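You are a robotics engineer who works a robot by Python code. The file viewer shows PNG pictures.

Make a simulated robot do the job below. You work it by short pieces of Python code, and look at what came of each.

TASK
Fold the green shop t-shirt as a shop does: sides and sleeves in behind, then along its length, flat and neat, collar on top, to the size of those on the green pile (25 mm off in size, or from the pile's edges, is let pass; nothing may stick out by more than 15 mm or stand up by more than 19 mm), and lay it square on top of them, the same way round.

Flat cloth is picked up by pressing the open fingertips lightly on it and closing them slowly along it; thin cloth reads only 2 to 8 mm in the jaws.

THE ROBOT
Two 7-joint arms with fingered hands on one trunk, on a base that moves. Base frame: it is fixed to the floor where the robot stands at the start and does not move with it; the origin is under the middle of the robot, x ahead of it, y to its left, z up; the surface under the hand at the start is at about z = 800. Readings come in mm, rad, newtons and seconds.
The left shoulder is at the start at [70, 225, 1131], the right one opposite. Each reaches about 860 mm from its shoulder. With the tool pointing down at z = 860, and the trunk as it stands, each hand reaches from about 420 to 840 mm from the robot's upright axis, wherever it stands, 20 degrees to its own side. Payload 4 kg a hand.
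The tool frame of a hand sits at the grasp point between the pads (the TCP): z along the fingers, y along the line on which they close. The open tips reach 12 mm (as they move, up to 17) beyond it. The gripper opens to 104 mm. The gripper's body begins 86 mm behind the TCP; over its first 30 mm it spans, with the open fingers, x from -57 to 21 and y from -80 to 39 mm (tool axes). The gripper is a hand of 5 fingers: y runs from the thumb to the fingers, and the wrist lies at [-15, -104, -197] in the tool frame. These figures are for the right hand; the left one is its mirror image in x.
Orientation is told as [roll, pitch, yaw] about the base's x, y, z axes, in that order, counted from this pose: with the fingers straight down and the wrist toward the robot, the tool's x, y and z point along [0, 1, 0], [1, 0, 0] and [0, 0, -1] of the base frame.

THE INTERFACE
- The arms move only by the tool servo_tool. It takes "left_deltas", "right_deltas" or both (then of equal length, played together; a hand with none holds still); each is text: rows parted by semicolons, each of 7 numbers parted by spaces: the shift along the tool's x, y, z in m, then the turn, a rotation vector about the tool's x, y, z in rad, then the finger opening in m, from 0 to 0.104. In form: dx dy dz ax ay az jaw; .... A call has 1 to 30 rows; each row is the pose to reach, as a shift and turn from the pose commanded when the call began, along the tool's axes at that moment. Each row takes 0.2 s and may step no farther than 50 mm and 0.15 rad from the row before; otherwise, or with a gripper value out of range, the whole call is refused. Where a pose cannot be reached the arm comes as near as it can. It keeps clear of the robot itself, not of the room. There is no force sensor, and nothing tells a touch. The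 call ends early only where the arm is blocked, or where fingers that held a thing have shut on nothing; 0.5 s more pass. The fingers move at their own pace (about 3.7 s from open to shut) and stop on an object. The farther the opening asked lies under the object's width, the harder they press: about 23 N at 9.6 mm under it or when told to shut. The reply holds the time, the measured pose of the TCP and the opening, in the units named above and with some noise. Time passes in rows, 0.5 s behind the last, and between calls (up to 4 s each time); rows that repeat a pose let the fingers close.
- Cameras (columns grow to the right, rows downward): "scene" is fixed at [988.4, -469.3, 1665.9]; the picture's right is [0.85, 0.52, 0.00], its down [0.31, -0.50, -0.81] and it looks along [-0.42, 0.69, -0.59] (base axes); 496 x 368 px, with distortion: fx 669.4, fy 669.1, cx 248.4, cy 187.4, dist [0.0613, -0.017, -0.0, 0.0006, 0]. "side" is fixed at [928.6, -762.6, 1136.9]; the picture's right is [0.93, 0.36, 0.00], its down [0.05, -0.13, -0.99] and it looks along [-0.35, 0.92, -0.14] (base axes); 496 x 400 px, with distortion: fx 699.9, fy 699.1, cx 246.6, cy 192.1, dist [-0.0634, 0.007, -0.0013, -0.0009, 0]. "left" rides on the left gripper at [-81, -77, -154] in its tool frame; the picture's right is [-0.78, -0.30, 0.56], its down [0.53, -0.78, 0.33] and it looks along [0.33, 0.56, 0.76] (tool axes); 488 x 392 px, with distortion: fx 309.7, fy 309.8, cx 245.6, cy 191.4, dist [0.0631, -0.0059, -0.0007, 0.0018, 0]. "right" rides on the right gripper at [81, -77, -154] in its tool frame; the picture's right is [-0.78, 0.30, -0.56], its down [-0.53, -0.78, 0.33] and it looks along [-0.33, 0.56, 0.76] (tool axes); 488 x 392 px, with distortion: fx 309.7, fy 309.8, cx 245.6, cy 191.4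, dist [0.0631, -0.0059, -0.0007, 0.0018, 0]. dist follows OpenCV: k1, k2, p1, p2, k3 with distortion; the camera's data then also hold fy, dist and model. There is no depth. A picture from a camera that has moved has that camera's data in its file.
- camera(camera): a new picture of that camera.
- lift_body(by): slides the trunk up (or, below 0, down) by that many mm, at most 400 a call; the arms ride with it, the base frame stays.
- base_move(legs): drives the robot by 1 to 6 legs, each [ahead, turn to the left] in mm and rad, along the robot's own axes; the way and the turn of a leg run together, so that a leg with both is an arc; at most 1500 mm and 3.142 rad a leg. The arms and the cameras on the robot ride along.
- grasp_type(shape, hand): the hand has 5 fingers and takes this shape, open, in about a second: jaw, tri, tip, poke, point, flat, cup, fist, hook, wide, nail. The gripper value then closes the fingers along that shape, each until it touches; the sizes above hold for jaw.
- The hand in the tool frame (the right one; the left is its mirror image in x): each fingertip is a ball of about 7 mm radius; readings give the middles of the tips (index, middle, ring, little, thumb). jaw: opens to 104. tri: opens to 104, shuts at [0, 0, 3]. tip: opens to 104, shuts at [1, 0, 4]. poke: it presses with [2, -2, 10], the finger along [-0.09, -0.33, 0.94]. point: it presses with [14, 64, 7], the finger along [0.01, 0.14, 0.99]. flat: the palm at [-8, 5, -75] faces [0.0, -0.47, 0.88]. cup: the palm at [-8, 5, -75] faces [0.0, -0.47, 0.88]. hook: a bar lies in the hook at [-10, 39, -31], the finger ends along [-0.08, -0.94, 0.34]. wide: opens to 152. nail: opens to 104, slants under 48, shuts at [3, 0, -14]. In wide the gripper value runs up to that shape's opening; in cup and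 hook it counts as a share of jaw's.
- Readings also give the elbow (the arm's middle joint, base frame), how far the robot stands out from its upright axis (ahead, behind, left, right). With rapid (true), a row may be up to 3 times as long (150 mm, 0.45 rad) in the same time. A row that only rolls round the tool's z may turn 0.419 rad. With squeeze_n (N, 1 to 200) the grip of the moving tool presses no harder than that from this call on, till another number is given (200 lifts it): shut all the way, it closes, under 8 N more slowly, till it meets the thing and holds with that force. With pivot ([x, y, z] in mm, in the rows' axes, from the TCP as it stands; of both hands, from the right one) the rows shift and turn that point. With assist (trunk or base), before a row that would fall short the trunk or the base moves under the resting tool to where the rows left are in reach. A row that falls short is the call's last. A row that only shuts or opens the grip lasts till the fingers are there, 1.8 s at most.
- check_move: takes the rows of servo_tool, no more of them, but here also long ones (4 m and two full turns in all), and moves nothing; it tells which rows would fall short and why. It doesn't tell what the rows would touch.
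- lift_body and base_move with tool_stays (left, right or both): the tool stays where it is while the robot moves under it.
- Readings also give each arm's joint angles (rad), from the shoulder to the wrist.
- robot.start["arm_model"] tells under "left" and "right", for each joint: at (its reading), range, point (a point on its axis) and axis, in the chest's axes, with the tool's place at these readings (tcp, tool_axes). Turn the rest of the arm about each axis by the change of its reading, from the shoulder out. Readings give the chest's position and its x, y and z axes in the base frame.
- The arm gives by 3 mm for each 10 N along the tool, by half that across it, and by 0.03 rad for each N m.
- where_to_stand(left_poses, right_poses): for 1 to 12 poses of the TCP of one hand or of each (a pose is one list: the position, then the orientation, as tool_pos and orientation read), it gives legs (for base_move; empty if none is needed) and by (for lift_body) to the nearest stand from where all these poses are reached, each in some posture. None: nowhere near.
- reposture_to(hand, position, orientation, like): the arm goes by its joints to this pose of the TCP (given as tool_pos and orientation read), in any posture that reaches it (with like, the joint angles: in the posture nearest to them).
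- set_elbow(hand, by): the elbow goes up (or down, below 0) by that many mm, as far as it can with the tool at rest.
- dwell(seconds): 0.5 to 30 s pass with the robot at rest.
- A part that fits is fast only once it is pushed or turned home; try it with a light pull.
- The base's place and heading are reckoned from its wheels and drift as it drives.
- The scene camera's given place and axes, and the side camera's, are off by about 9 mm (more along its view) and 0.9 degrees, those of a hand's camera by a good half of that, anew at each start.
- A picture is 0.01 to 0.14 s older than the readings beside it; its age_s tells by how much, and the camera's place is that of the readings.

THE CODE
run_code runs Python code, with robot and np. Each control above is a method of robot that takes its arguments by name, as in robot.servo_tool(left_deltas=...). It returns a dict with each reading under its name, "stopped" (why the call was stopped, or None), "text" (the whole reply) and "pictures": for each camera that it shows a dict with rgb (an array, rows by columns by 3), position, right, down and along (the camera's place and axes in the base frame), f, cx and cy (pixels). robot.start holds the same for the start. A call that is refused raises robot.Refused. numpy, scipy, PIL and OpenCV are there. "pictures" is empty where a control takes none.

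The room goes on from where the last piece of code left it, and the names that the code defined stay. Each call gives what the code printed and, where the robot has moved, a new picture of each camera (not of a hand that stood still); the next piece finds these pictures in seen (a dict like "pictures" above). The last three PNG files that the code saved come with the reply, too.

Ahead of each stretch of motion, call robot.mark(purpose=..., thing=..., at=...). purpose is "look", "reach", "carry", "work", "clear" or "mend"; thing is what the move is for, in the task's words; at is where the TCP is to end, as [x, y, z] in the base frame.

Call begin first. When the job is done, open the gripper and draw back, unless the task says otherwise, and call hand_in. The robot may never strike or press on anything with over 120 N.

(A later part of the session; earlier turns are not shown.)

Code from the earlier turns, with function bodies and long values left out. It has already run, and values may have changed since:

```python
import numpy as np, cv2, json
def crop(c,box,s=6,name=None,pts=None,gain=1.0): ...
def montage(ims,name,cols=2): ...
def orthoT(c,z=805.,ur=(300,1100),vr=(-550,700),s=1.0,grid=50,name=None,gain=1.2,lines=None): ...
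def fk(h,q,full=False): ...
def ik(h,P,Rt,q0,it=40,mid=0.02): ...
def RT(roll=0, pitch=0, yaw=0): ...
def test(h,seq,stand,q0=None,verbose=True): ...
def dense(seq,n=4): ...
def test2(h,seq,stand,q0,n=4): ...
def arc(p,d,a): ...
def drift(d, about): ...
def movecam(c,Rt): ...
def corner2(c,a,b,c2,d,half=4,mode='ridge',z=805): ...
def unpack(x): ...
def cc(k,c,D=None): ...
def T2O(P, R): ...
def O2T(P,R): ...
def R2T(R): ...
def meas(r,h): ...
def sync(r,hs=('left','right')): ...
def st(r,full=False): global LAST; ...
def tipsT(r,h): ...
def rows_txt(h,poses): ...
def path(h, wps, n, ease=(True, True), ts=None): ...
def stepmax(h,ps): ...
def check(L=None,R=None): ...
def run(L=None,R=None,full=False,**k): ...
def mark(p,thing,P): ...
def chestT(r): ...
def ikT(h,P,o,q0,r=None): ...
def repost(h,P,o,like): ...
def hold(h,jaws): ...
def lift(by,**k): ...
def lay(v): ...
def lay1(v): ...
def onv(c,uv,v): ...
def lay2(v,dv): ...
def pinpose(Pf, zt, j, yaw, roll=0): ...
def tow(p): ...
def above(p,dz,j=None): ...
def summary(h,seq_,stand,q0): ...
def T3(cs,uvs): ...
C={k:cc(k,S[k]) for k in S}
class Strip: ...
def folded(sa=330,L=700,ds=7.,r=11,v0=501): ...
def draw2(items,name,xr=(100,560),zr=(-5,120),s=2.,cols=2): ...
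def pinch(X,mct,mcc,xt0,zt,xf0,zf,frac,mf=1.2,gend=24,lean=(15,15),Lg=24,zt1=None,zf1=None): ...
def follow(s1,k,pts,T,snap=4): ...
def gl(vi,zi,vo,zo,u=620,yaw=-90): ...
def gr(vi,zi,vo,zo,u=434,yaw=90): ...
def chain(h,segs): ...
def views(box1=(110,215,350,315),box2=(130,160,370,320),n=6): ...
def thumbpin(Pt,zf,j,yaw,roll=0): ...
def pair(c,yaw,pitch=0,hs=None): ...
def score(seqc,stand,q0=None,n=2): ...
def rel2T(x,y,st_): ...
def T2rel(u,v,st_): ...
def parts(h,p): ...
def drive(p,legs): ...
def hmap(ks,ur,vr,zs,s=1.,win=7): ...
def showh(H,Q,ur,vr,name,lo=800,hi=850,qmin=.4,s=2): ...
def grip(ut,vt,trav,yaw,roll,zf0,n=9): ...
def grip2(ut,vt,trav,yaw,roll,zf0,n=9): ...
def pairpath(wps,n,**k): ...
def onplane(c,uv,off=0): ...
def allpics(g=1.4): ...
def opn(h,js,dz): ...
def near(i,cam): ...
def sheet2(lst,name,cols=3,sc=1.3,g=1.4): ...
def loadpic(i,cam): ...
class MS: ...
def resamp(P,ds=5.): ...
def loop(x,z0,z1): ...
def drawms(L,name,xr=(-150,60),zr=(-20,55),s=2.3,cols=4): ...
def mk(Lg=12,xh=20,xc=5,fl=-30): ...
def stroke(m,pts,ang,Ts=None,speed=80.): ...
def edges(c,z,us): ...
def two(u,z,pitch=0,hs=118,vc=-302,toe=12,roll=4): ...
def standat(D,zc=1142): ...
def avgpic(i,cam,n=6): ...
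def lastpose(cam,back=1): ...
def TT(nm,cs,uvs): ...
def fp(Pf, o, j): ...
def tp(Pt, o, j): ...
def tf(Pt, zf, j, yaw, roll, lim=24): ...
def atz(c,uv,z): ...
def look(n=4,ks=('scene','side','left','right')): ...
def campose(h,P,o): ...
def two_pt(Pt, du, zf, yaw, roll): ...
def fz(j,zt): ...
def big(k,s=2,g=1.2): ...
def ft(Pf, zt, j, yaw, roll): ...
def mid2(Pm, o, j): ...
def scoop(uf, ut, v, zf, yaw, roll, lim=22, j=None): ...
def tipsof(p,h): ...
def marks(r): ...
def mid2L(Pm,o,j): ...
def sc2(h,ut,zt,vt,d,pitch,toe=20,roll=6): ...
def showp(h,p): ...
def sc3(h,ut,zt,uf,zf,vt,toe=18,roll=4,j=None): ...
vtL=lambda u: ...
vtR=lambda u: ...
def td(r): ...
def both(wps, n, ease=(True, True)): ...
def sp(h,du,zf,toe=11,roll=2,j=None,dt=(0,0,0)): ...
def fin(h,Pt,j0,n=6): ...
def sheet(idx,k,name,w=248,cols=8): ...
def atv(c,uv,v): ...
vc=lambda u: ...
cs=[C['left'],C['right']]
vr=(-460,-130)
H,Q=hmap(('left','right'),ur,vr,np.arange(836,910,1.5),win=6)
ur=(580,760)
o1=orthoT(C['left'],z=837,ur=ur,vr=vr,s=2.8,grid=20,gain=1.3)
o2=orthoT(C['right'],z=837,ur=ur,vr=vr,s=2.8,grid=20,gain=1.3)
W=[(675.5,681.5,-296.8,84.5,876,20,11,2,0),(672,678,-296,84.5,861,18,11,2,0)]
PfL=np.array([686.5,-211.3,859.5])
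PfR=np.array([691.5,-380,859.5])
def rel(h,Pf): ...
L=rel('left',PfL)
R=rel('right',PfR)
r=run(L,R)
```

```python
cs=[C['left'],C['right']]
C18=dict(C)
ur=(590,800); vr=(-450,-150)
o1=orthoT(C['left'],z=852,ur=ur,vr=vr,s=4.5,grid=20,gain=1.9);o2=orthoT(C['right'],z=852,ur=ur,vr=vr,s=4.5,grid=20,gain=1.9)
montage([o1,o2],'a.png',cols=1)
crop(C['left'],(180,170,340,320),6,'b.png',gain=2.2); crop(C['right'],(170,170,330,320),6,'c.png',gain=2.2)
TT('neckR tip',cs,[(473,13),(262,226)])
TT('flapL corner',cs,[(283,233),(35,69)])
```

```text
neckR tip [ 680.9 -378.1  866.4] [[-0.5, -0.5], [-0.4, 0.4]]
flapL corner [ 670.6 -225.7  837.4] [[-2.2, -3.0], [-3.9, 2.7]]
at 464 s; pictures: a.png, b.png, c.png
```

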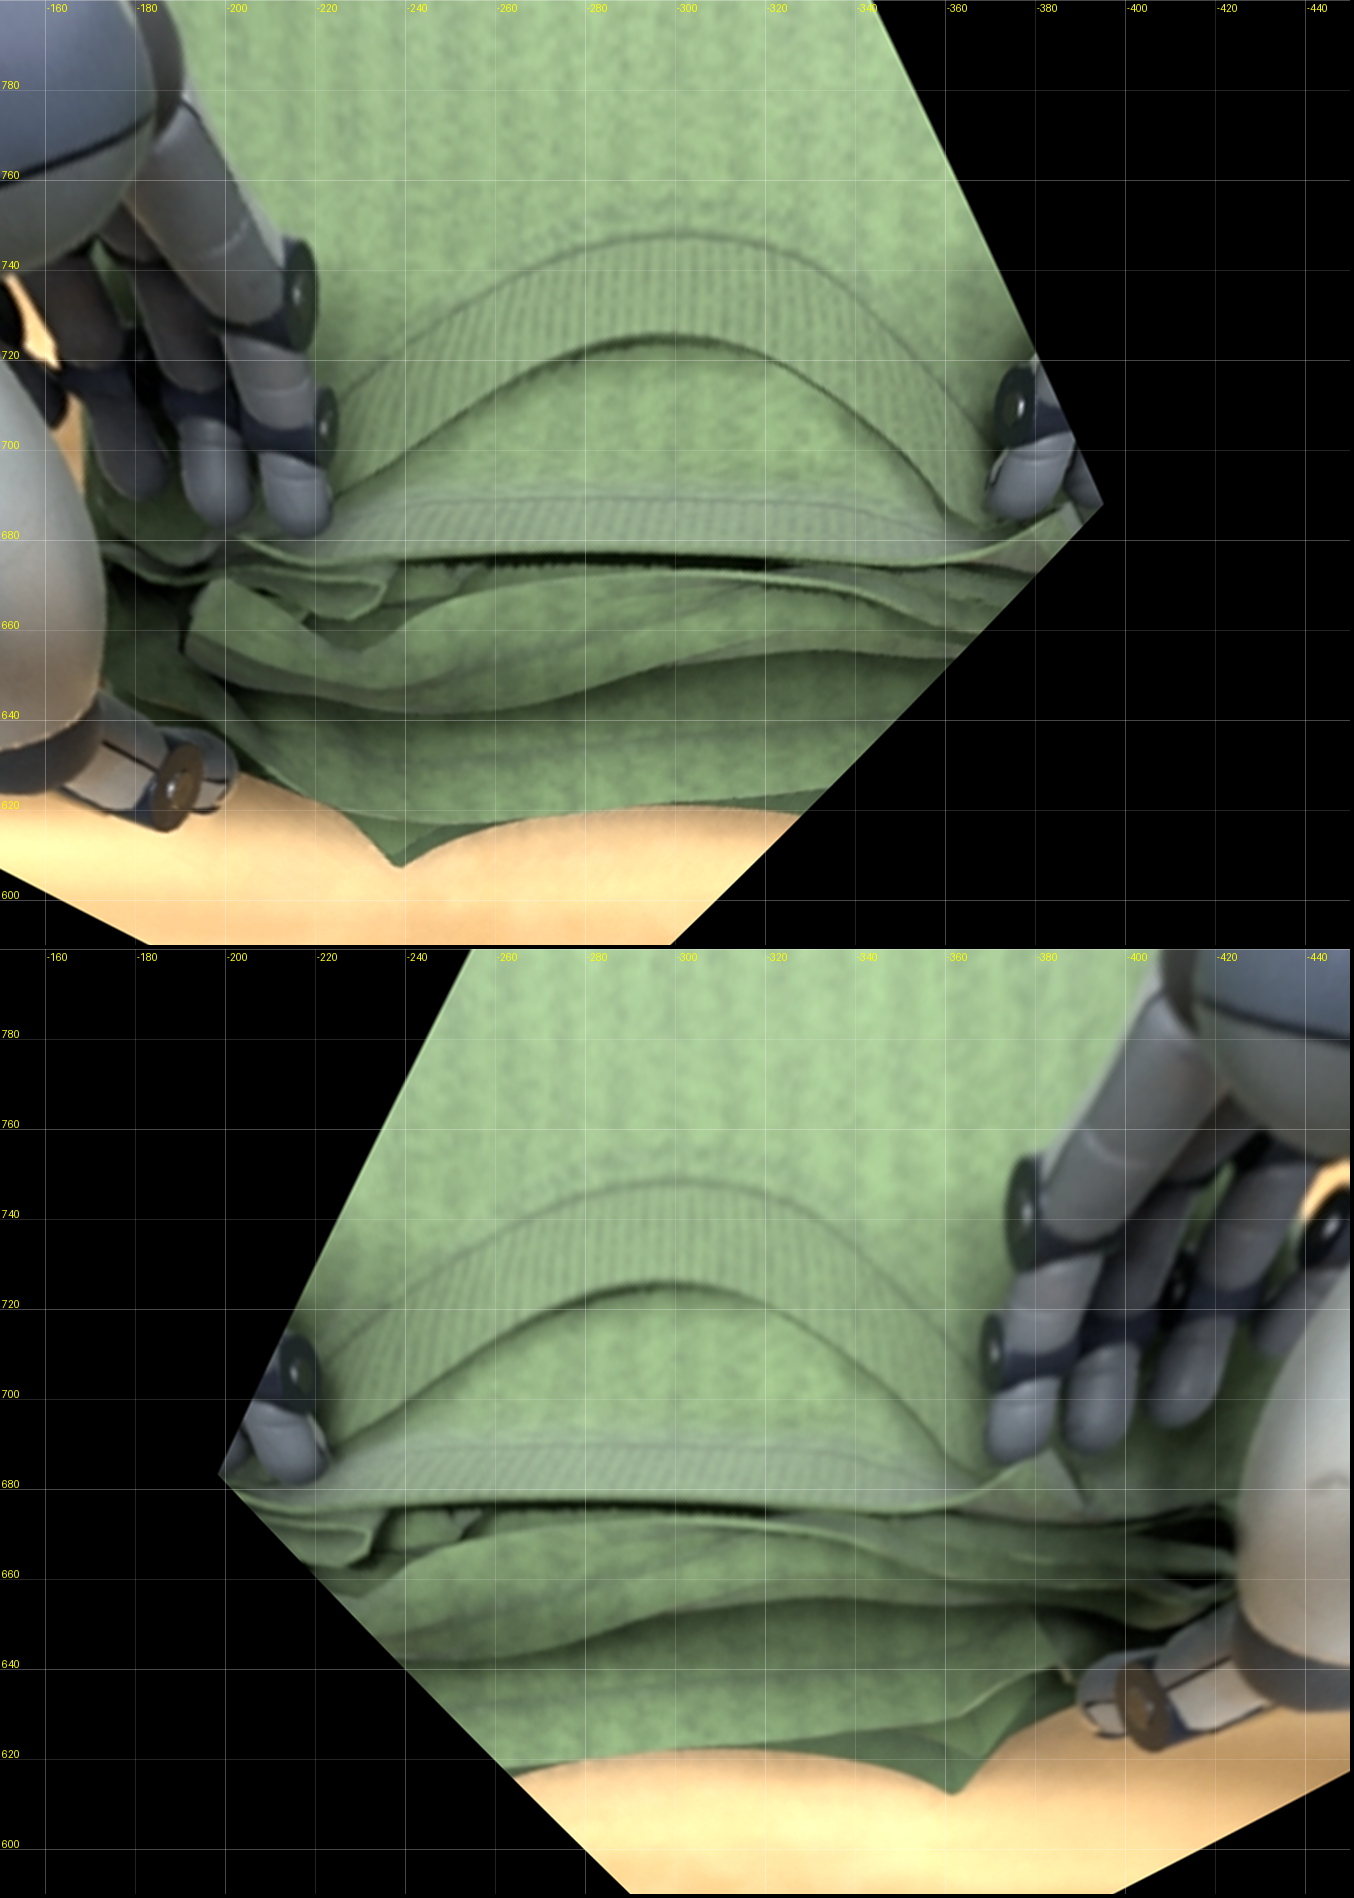

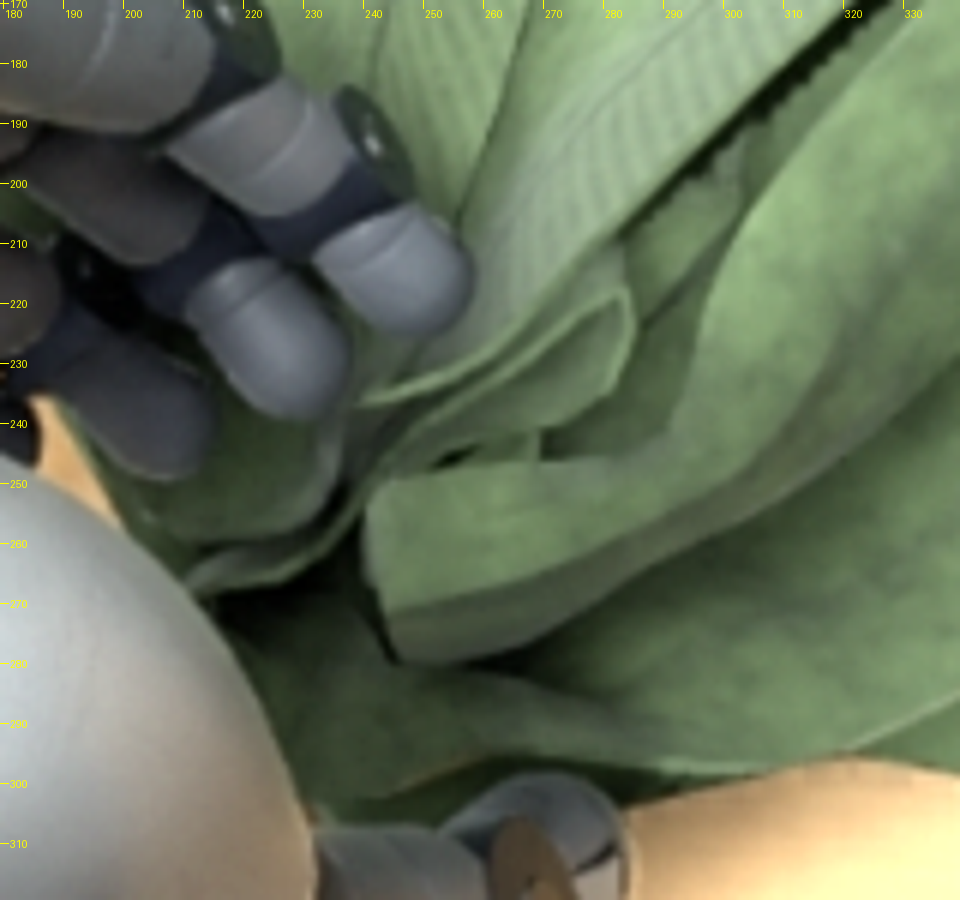

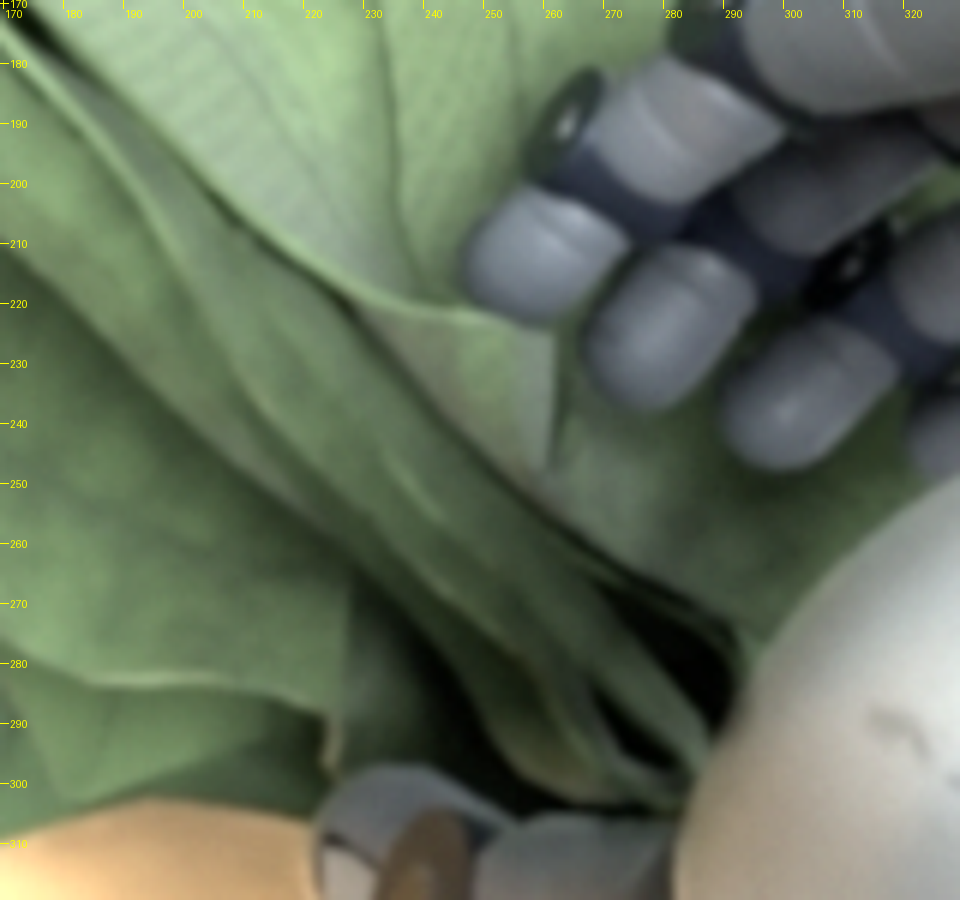

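```python
def ff(h,Pf,pit=-8,j=46,toe=11,roll=2):
    s=1 if h=='right' else -1
    R_=RT(s*roll,pit,s*toe); return (np.array(Pf,float)-R_@[-2.5*s,j/2+7.5,4.0],R_,float(j))
seq=[(0,856.5),(-1,854),(-4,853.3),(-9,853.2),(-15,853.2),(-21,853.2),(-26,853),(-29,853)]
L=[ff('left',(686.5+d,-211.3+d*0.033,z),pit=-8-min(i,3)*0.8) for i,(d,z) in enumerate(seq)]
R=[ff('right',(691.5+d,-380+d*0.033,z),pit=-8-min(i,3)*0.8) for i,(d,z) in enumerate(seq)]
mark('work','green t-shirt, draw the collar half over the hem',(630,-297,863))
r=run(L,R)
for h in('left','right'): print(h,tipsT(r,h).round(1))
look(4)
ur=(570,780); vr=(-450,-150)
o1=orthoT(C['left'],z=850,ur=ur,vr=vr,s=4.5,grid=20,gain=1.9);o2=orthoT(C['right'],z=850,ur=ur,vr=vr,s=4.5,grid=20,gain=1.9)
montage([o1,o2],'a.png',cols=1)
big('left',2,1.6).save('b.png'); big('right',2,1.6).save('c.png')
```

```text
t 466.1 stopped None chest [ 192.6 -198.5 1136.5] hd -6.2
  left [ 629.1 -208.2  864.2] [ -1.7 -10.  -10.9] gap 46.2 meas-cmd [0.8 0.8 1.7] q [ 1.45  0.53 -1.65  2.14  0.93 -1.48  1.59]
  right [ 633.  -383.9  863.7] [  1.8 -10.1  10.8] gap 45.1 meas-cmd [-0.3  0.3  1.2] q [ 1.12  0.85 -1.26  2.15  0.94 -1.4   0.96]
left [[ 655.9 -219.1  855.7]
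 [ 660.3 -203.6  854.5]
 [ 663.5 -186.   858.3]
 [ 670.6 -172.4  869.1]
 [ 598.3 -202.2  866.6]]
right [[ 660.2 -372.3  854.6]
 [ 663.9 -389.5  855.2]
 [ 668.1 -404.6  857.6]
 [ 675.4 -420.4  867.6]
 [ 602.1 -389.4  866. ]]
at 467 s; pictures: scene, right, left, side, a.png, b.png, c.png
```

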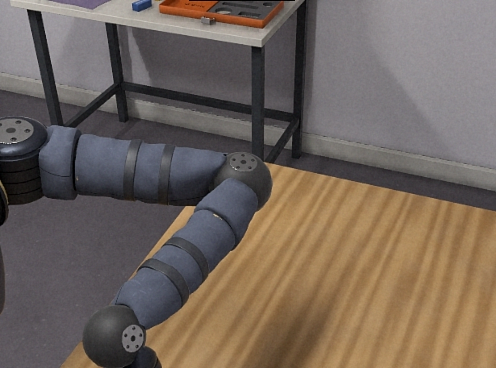

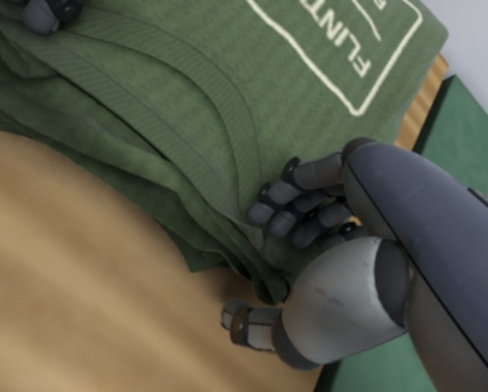

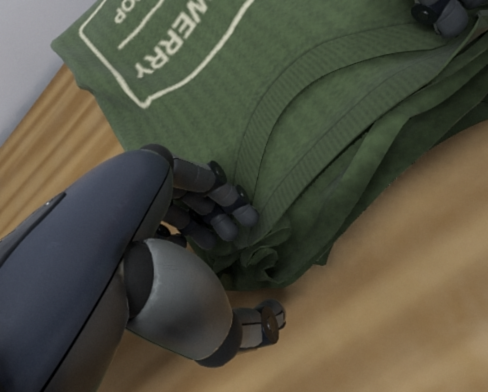

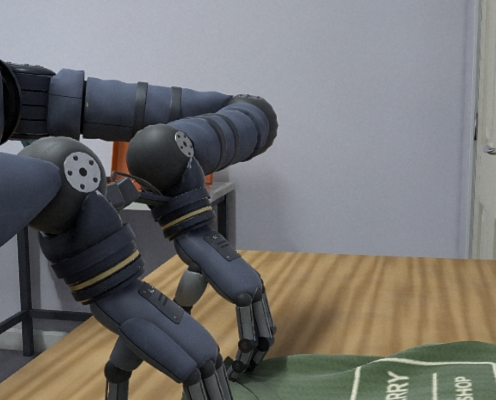

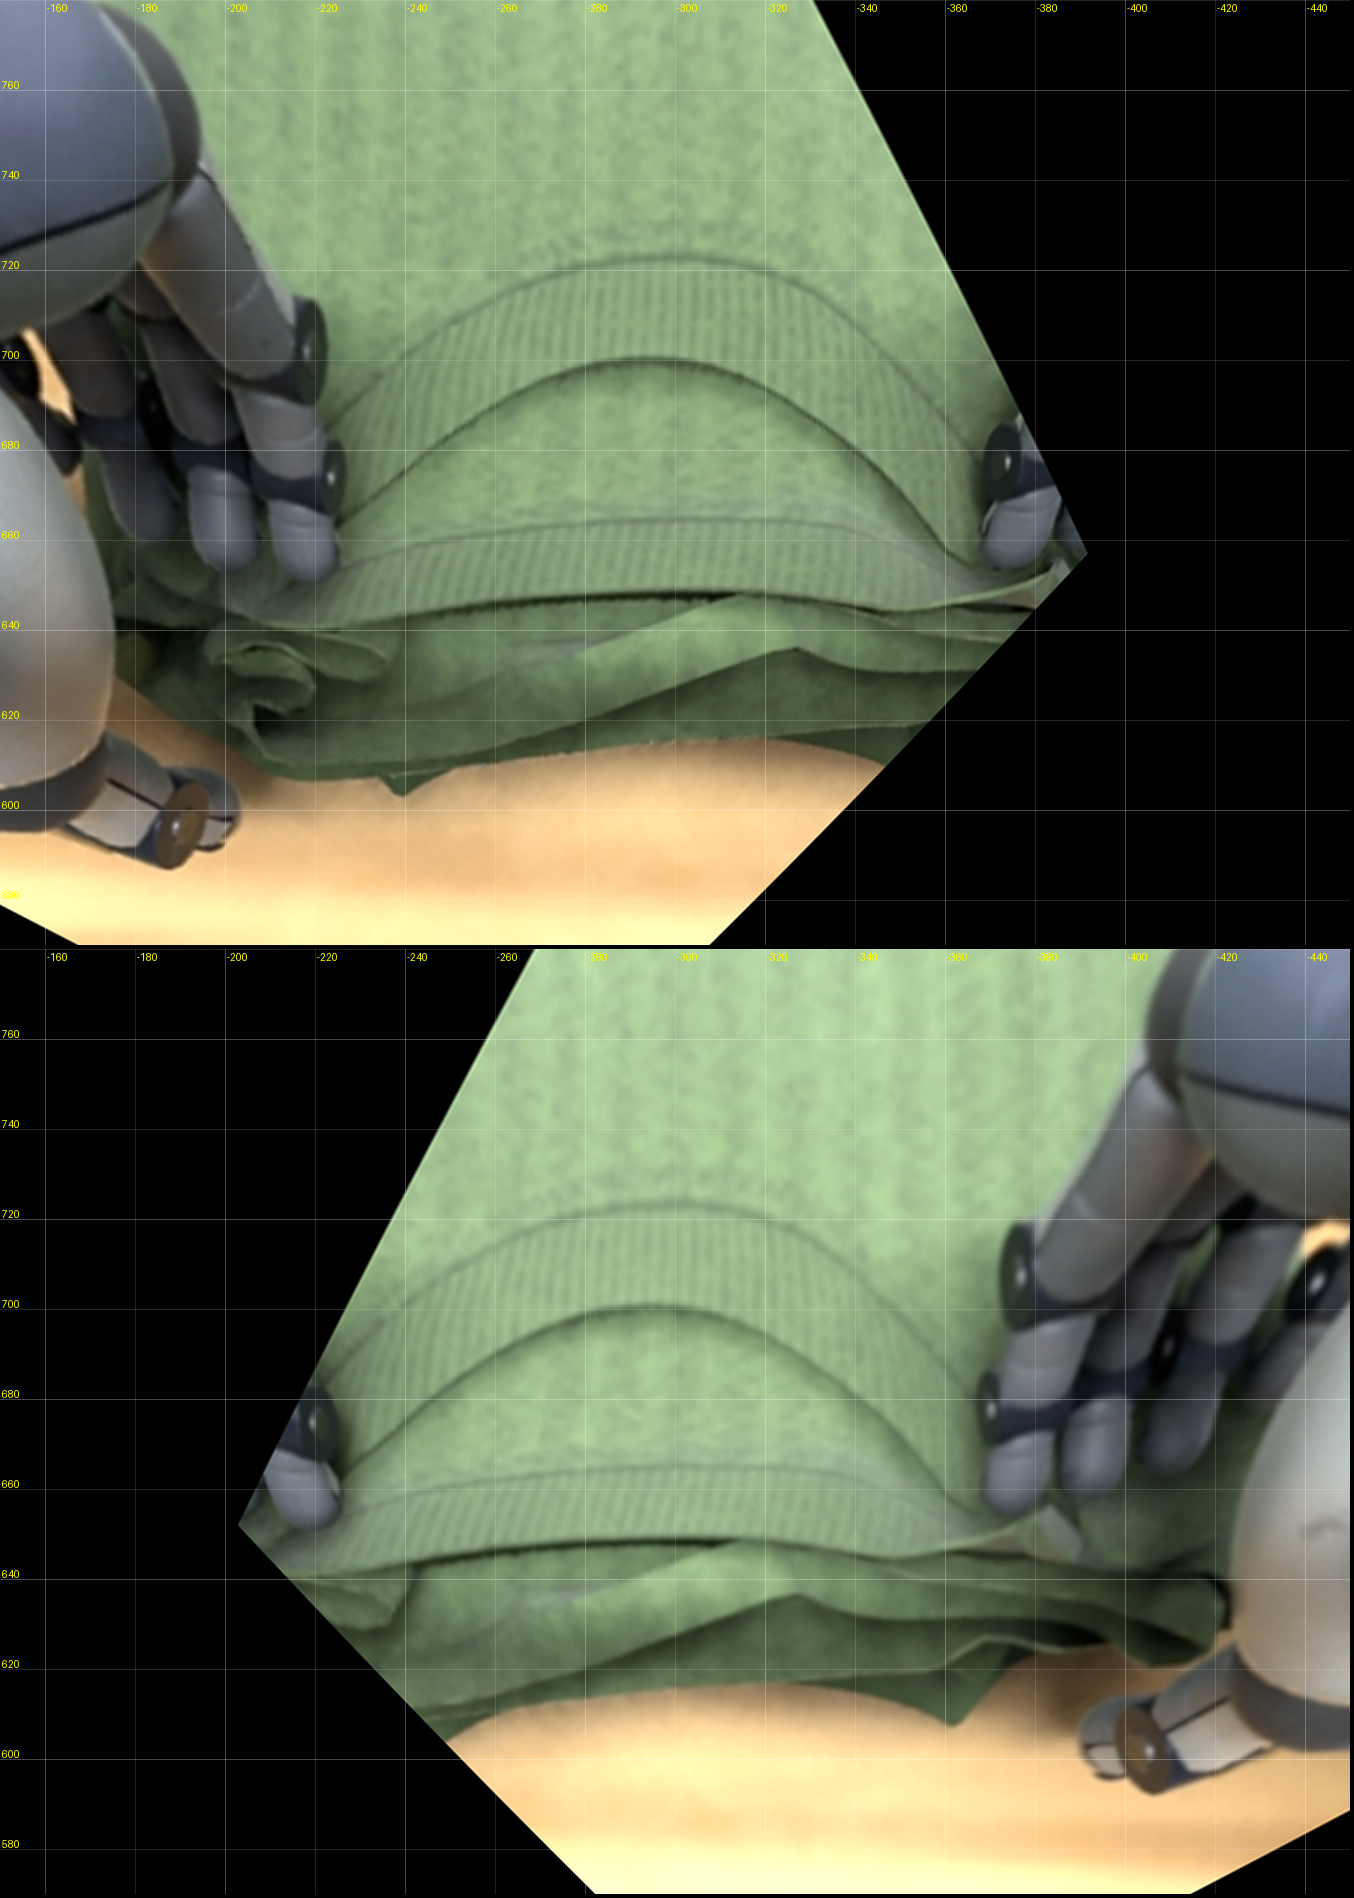

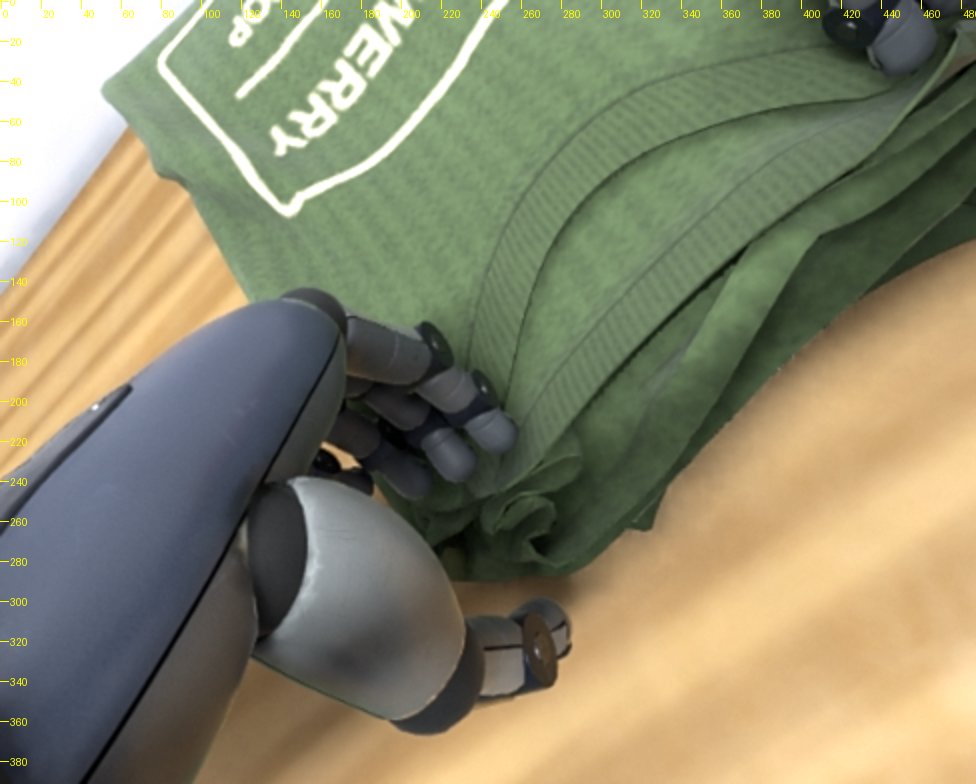

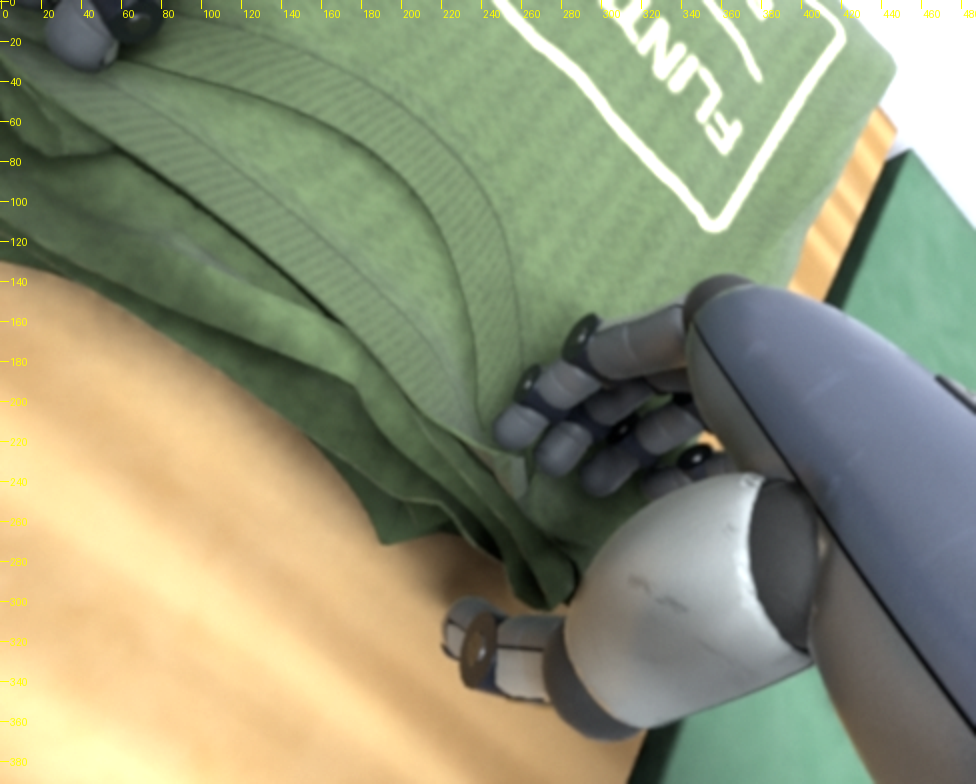

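```python
C19=dict(C)
L=path('left',[((631,-207,880),(-2,-9,-11),46),((655,-190,940),(-2,-6,-11),46)],9)
R=path('right',[((636,-386,880),(2,-9,11),46),((661,-408,940),(2,-6,11),46)],9)
mark('reach','green t-shirt, shoulder corners of the top half',(658,-299,940))
r=run(L,R)
look(4)
ur=(570,780); vr=(-460,-140)
o1=orthoT(C['left'],z=852,ur=ur,vr=vr,s=4.5,grid=20,gain=1.9);o2=orthoT(C['right'],z=852,ur=ur,vr=vr,s=4.5,grid=20,gain=1.9)
montage([o1,o2],'a.png',cols=1)
big('left',2,1.6).save('b.png'); big('right',2,1.6).save('c.png')
```

```text
t 468.8 stopped None chest [ 192.4 -198.6 1136.5] hd -6.2
  left [ 653.8 -189.8  940. ] [ -1.7  -6.  -11. ] gap 45.9 meas-cmd [-1.2  0.2 -0. ] q [ 1.59  0.61 -1.55  2.17  1.06 -1.52  1.5 ]
  right [ 660.  -408.1  940.5] [ 2.2 -6.2 10.9] gap 45.1 meas-cmd [-1.  -0.1  0.5] q [ 1.24  0.89 -1.14  2.12  1.1  -1.44  0.86]
at 469 s; pictures: scene, right, left, side, a.png, b.png, c.png
```

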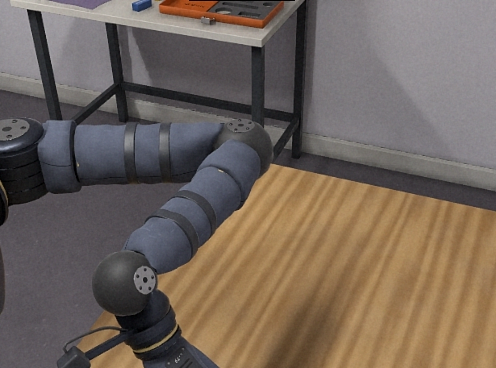

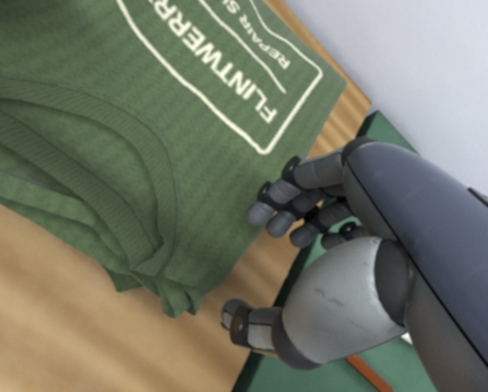

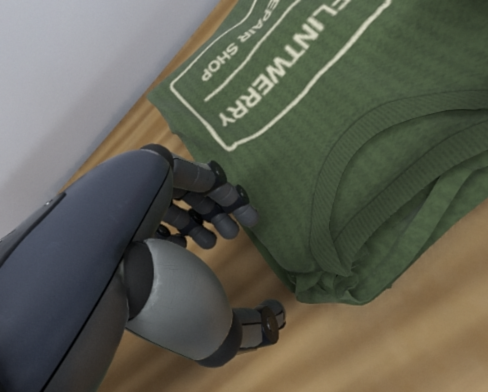

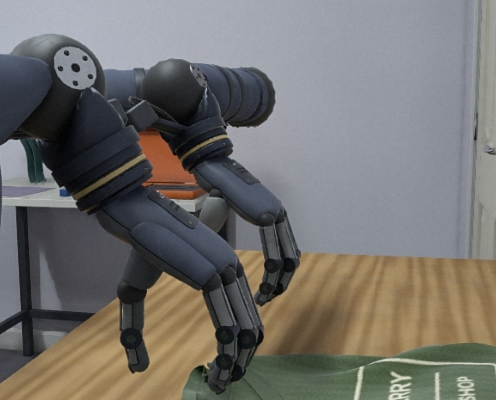

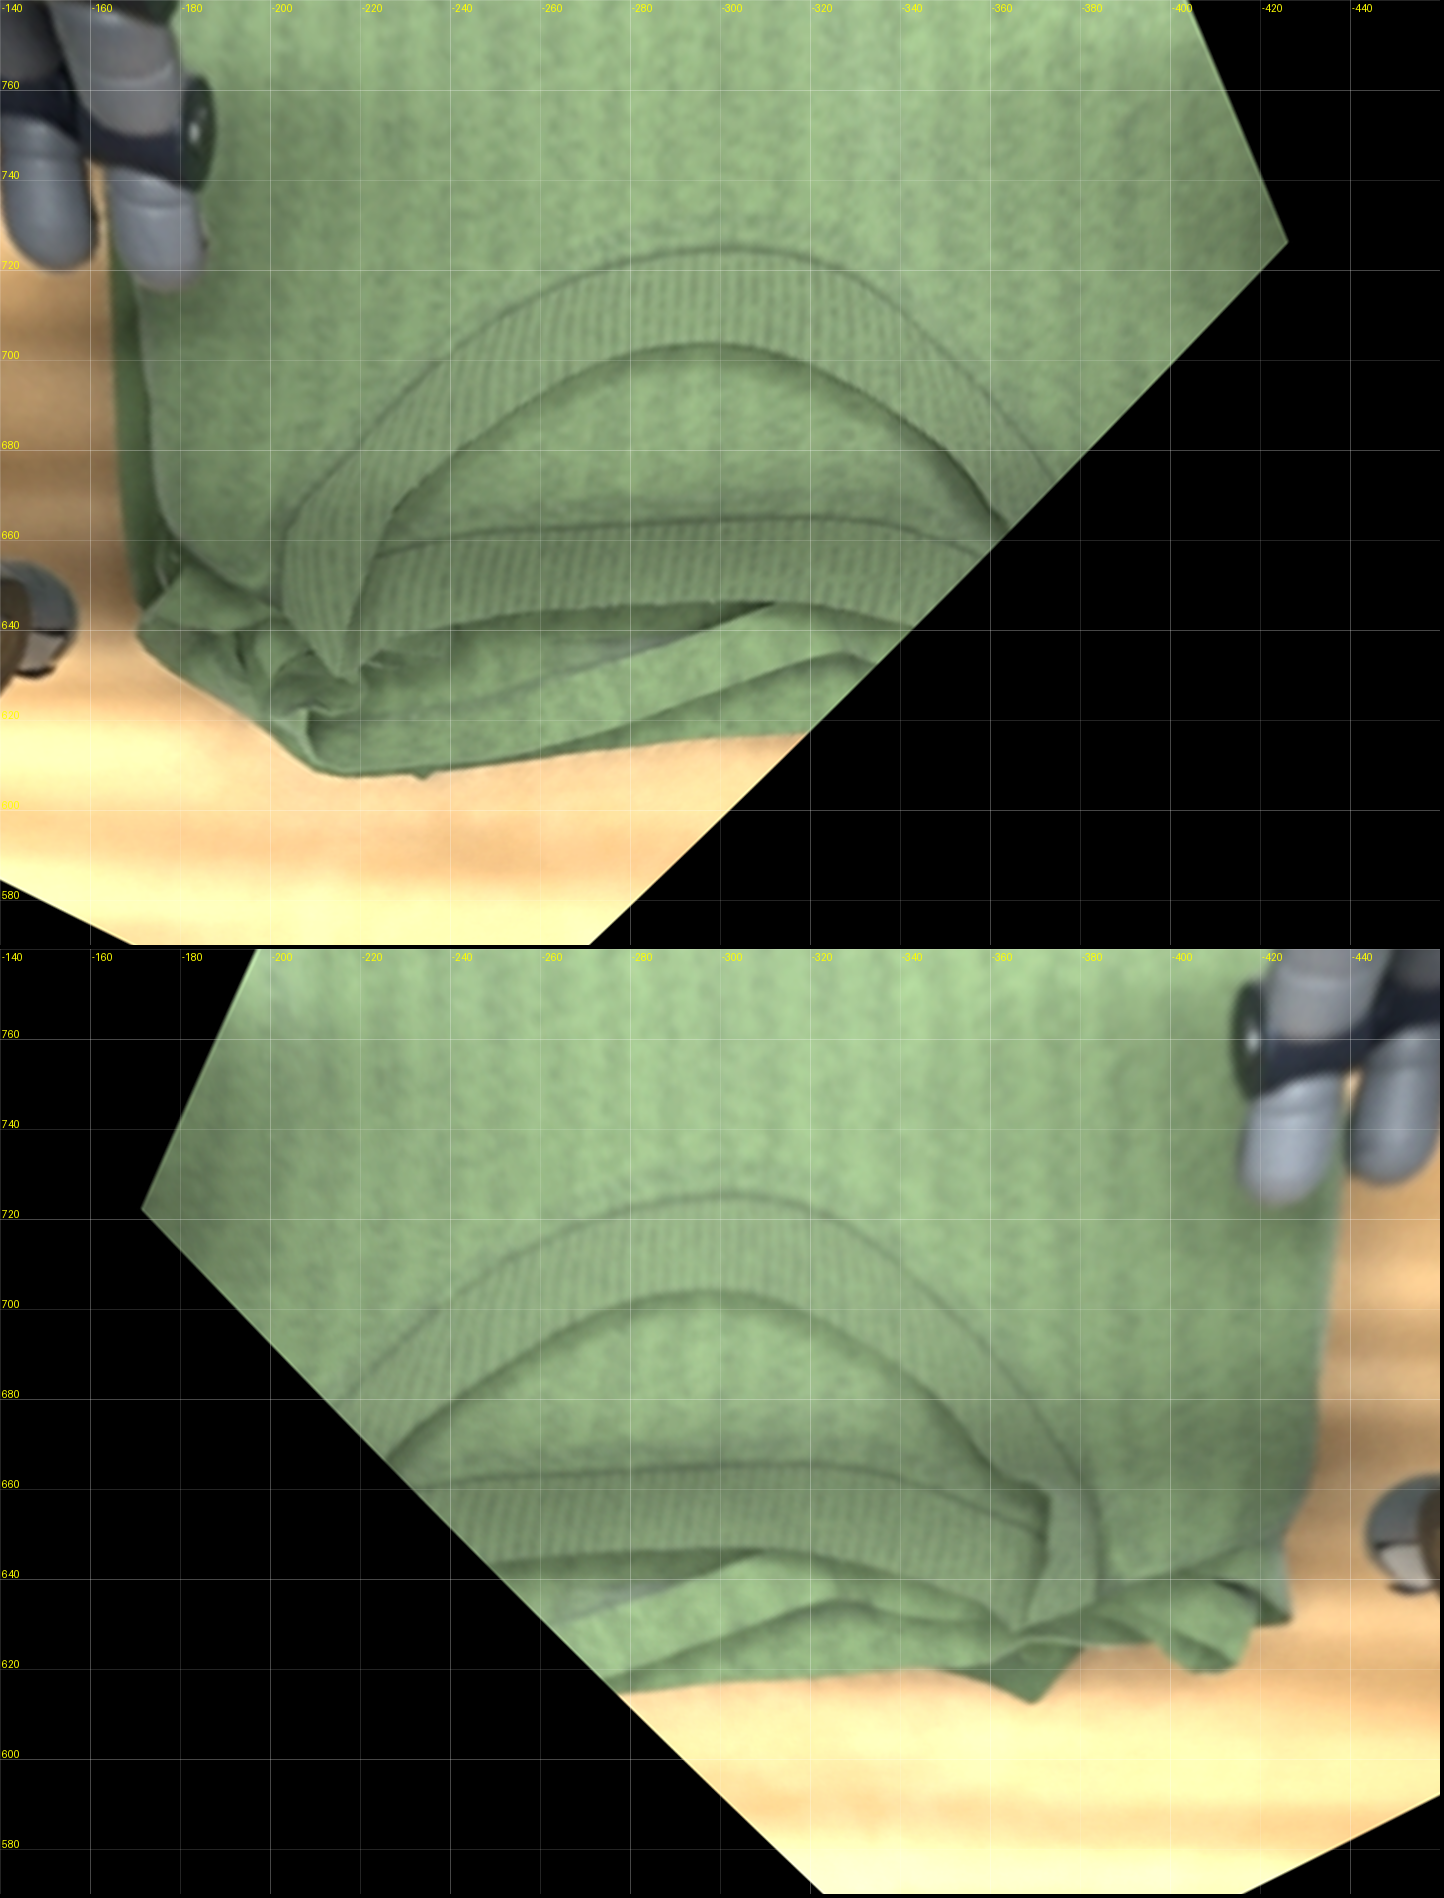

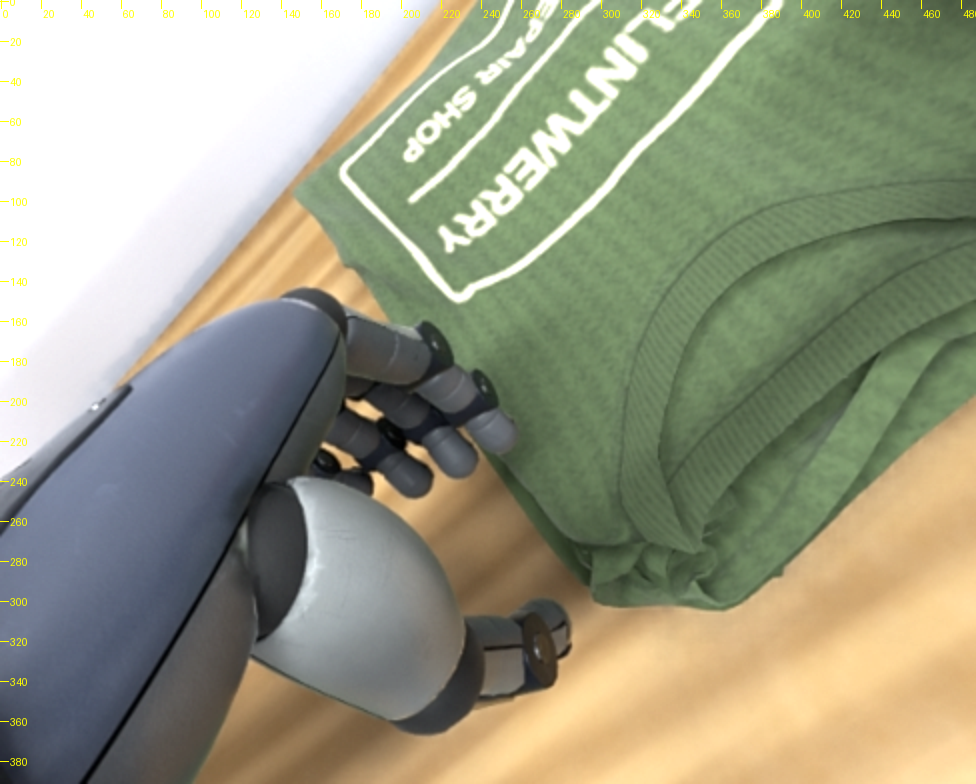

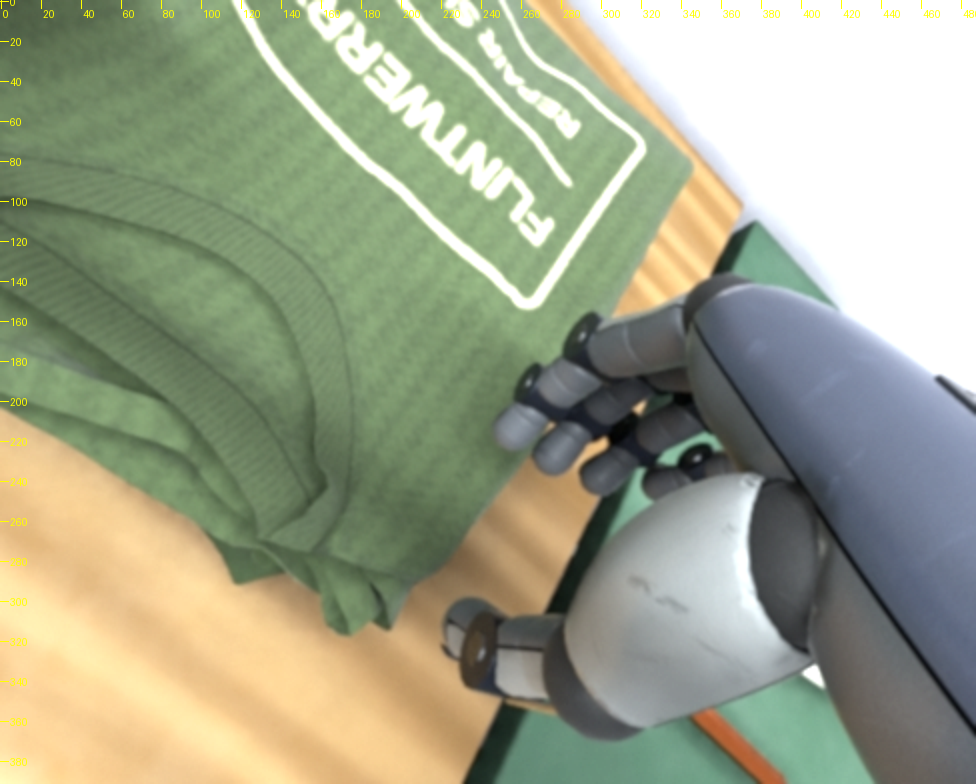

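```python
look(8,('left','right','side'))
C20=dict(C)
crop(C['left'],(260,215,390,320),8,'a.png',gain=2.3); crop(C['right'],(100,220,230,325),8,'b.png',gain=2.1); crop(C['side'],(160,330,496,400),5,'c.png',gain=1.8)
```

```text
at 469 s; pictures: a.png, b.png, c.png
```

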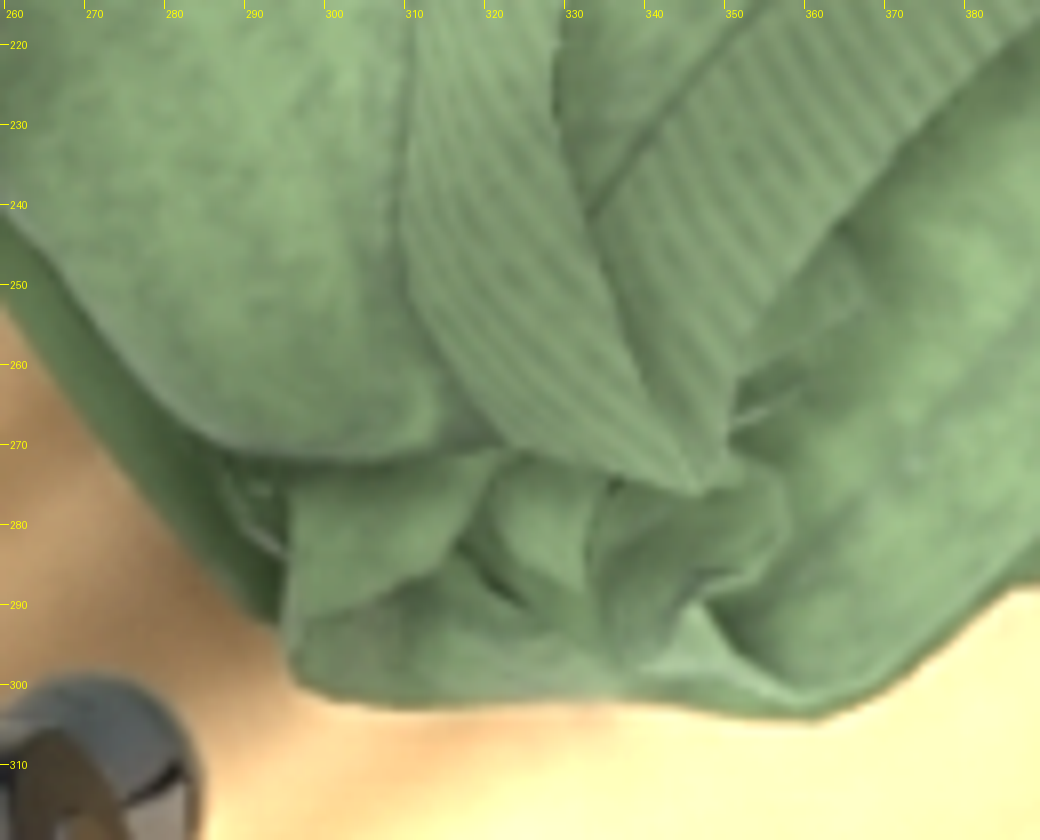

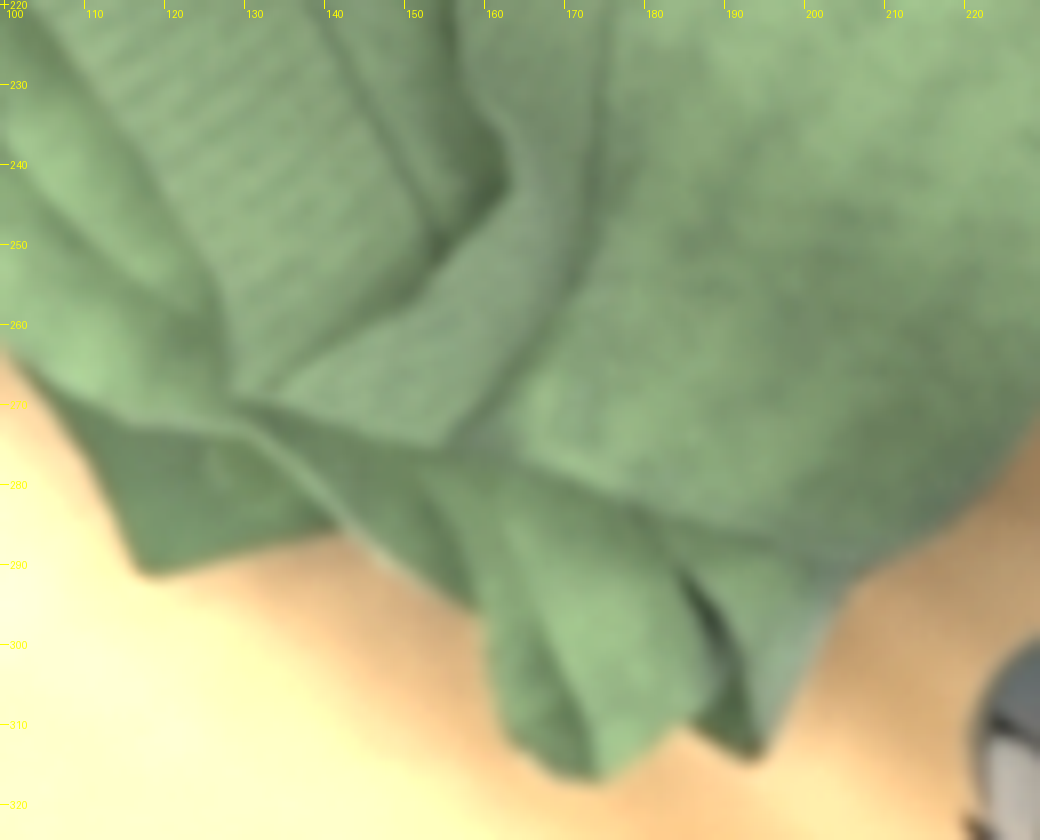

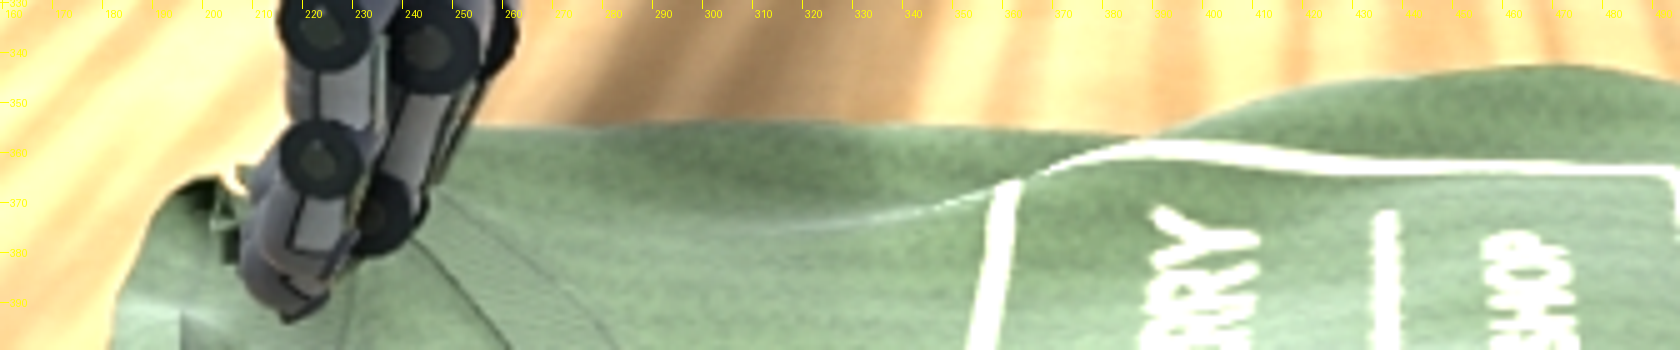

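```python
ur=(590,1010); vr=(-470,-120)
o1=orthoT(C['left'],z=865,ur=ur,vr=vr,s=2.6,grid=20,gain=1.4);o2=orthoT(C['right'],z=865,ur=ur,vr=vr,s=2.6,grid=20,gain=1.4)
montage([o1,o2],'a.png')
H,Q=hmap(('left','right'),ur,vr,np.arange(836,900,1.5),win=6)
showh(H,Q,ur,vr,'b.png',lo=840,hi=890,qmin=.45,s=3)
cs=[C['left'],C['right']]
cs2=[C['left'],C['side']]
TT('farL',cs2,[(170,87),(494,365)]); TT('nearL',cs2,[(228,150),(361,366)]); TT('lineL',cs2,[(205,100),(436,372)])
TT('nearR two views',[C19['right'],C['right']],[(357,115),(264,153)])
TT('farR two views',[C19['right'],C['right']],[(421,20),(322,74)])
TT('foldcornerR two views',[C19['right'],C['right']],[(447,35),(346,85)])
TT('foldcornerL two views',[C19['left'],C['left']],[(51,46),(146,96)])
TT('farL two views',[C19['left'],C['left']],[(80,32),(170,87)])
TT('kinkL two views',[C19['left'],C['left']],[(78,87),(171,133)])
TT('hemR tube',[C19['right'],C['right']],[(273,305),(174,317)])
TT('hemL front',[C19['left'],C['left']],[(280,290),(361,304)])
```

```text
farL [ 917.1 -192.6  872.9] [[2.3, 1.4], [1.7, -2.5]]
nearL [ 785.  -203.8  867.7] [[3.6, 2.0], [2.9, -2.8]]
lineL [ 858.3 -216.4  870.8] [[2.4, 1.4], [1.9, -2.3]]
nearR two views [ 789.5 -395.5  857.1] [[-0.2, -1.2], [0.2, 1.0]]
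farR two views [ 920.1 -392.   873.8] [[-0.1, -0.9], [0.2, 0.7]]
foldcornerR two views [ 936.8 -423.4  876.3] [[-0.1, -0.8], [0.2, 0.6]]
foldcornerL two views [ 931.4 -161.9  883. ] [[0.1, -0.5], [-0.1, 0.4]]
farL two views [ 920.  -192.4  874.9] [[-0.2, 0.7], [0.2, -0.6]]
kinkL two views [ 858.6 -163.6  878.3] [[-0.2, 0.9], [0.2, -0.7]]
hemR tube [ 620.3 -411.6  860.1] [[-0.0, 0.6], [0.1, -0.5]]
hemL front [ 608.  -209.9  854.3] [[-0.4, -2.1], [0.5, 1.8]]
at 469 s; pictures: a.png, b.png
```

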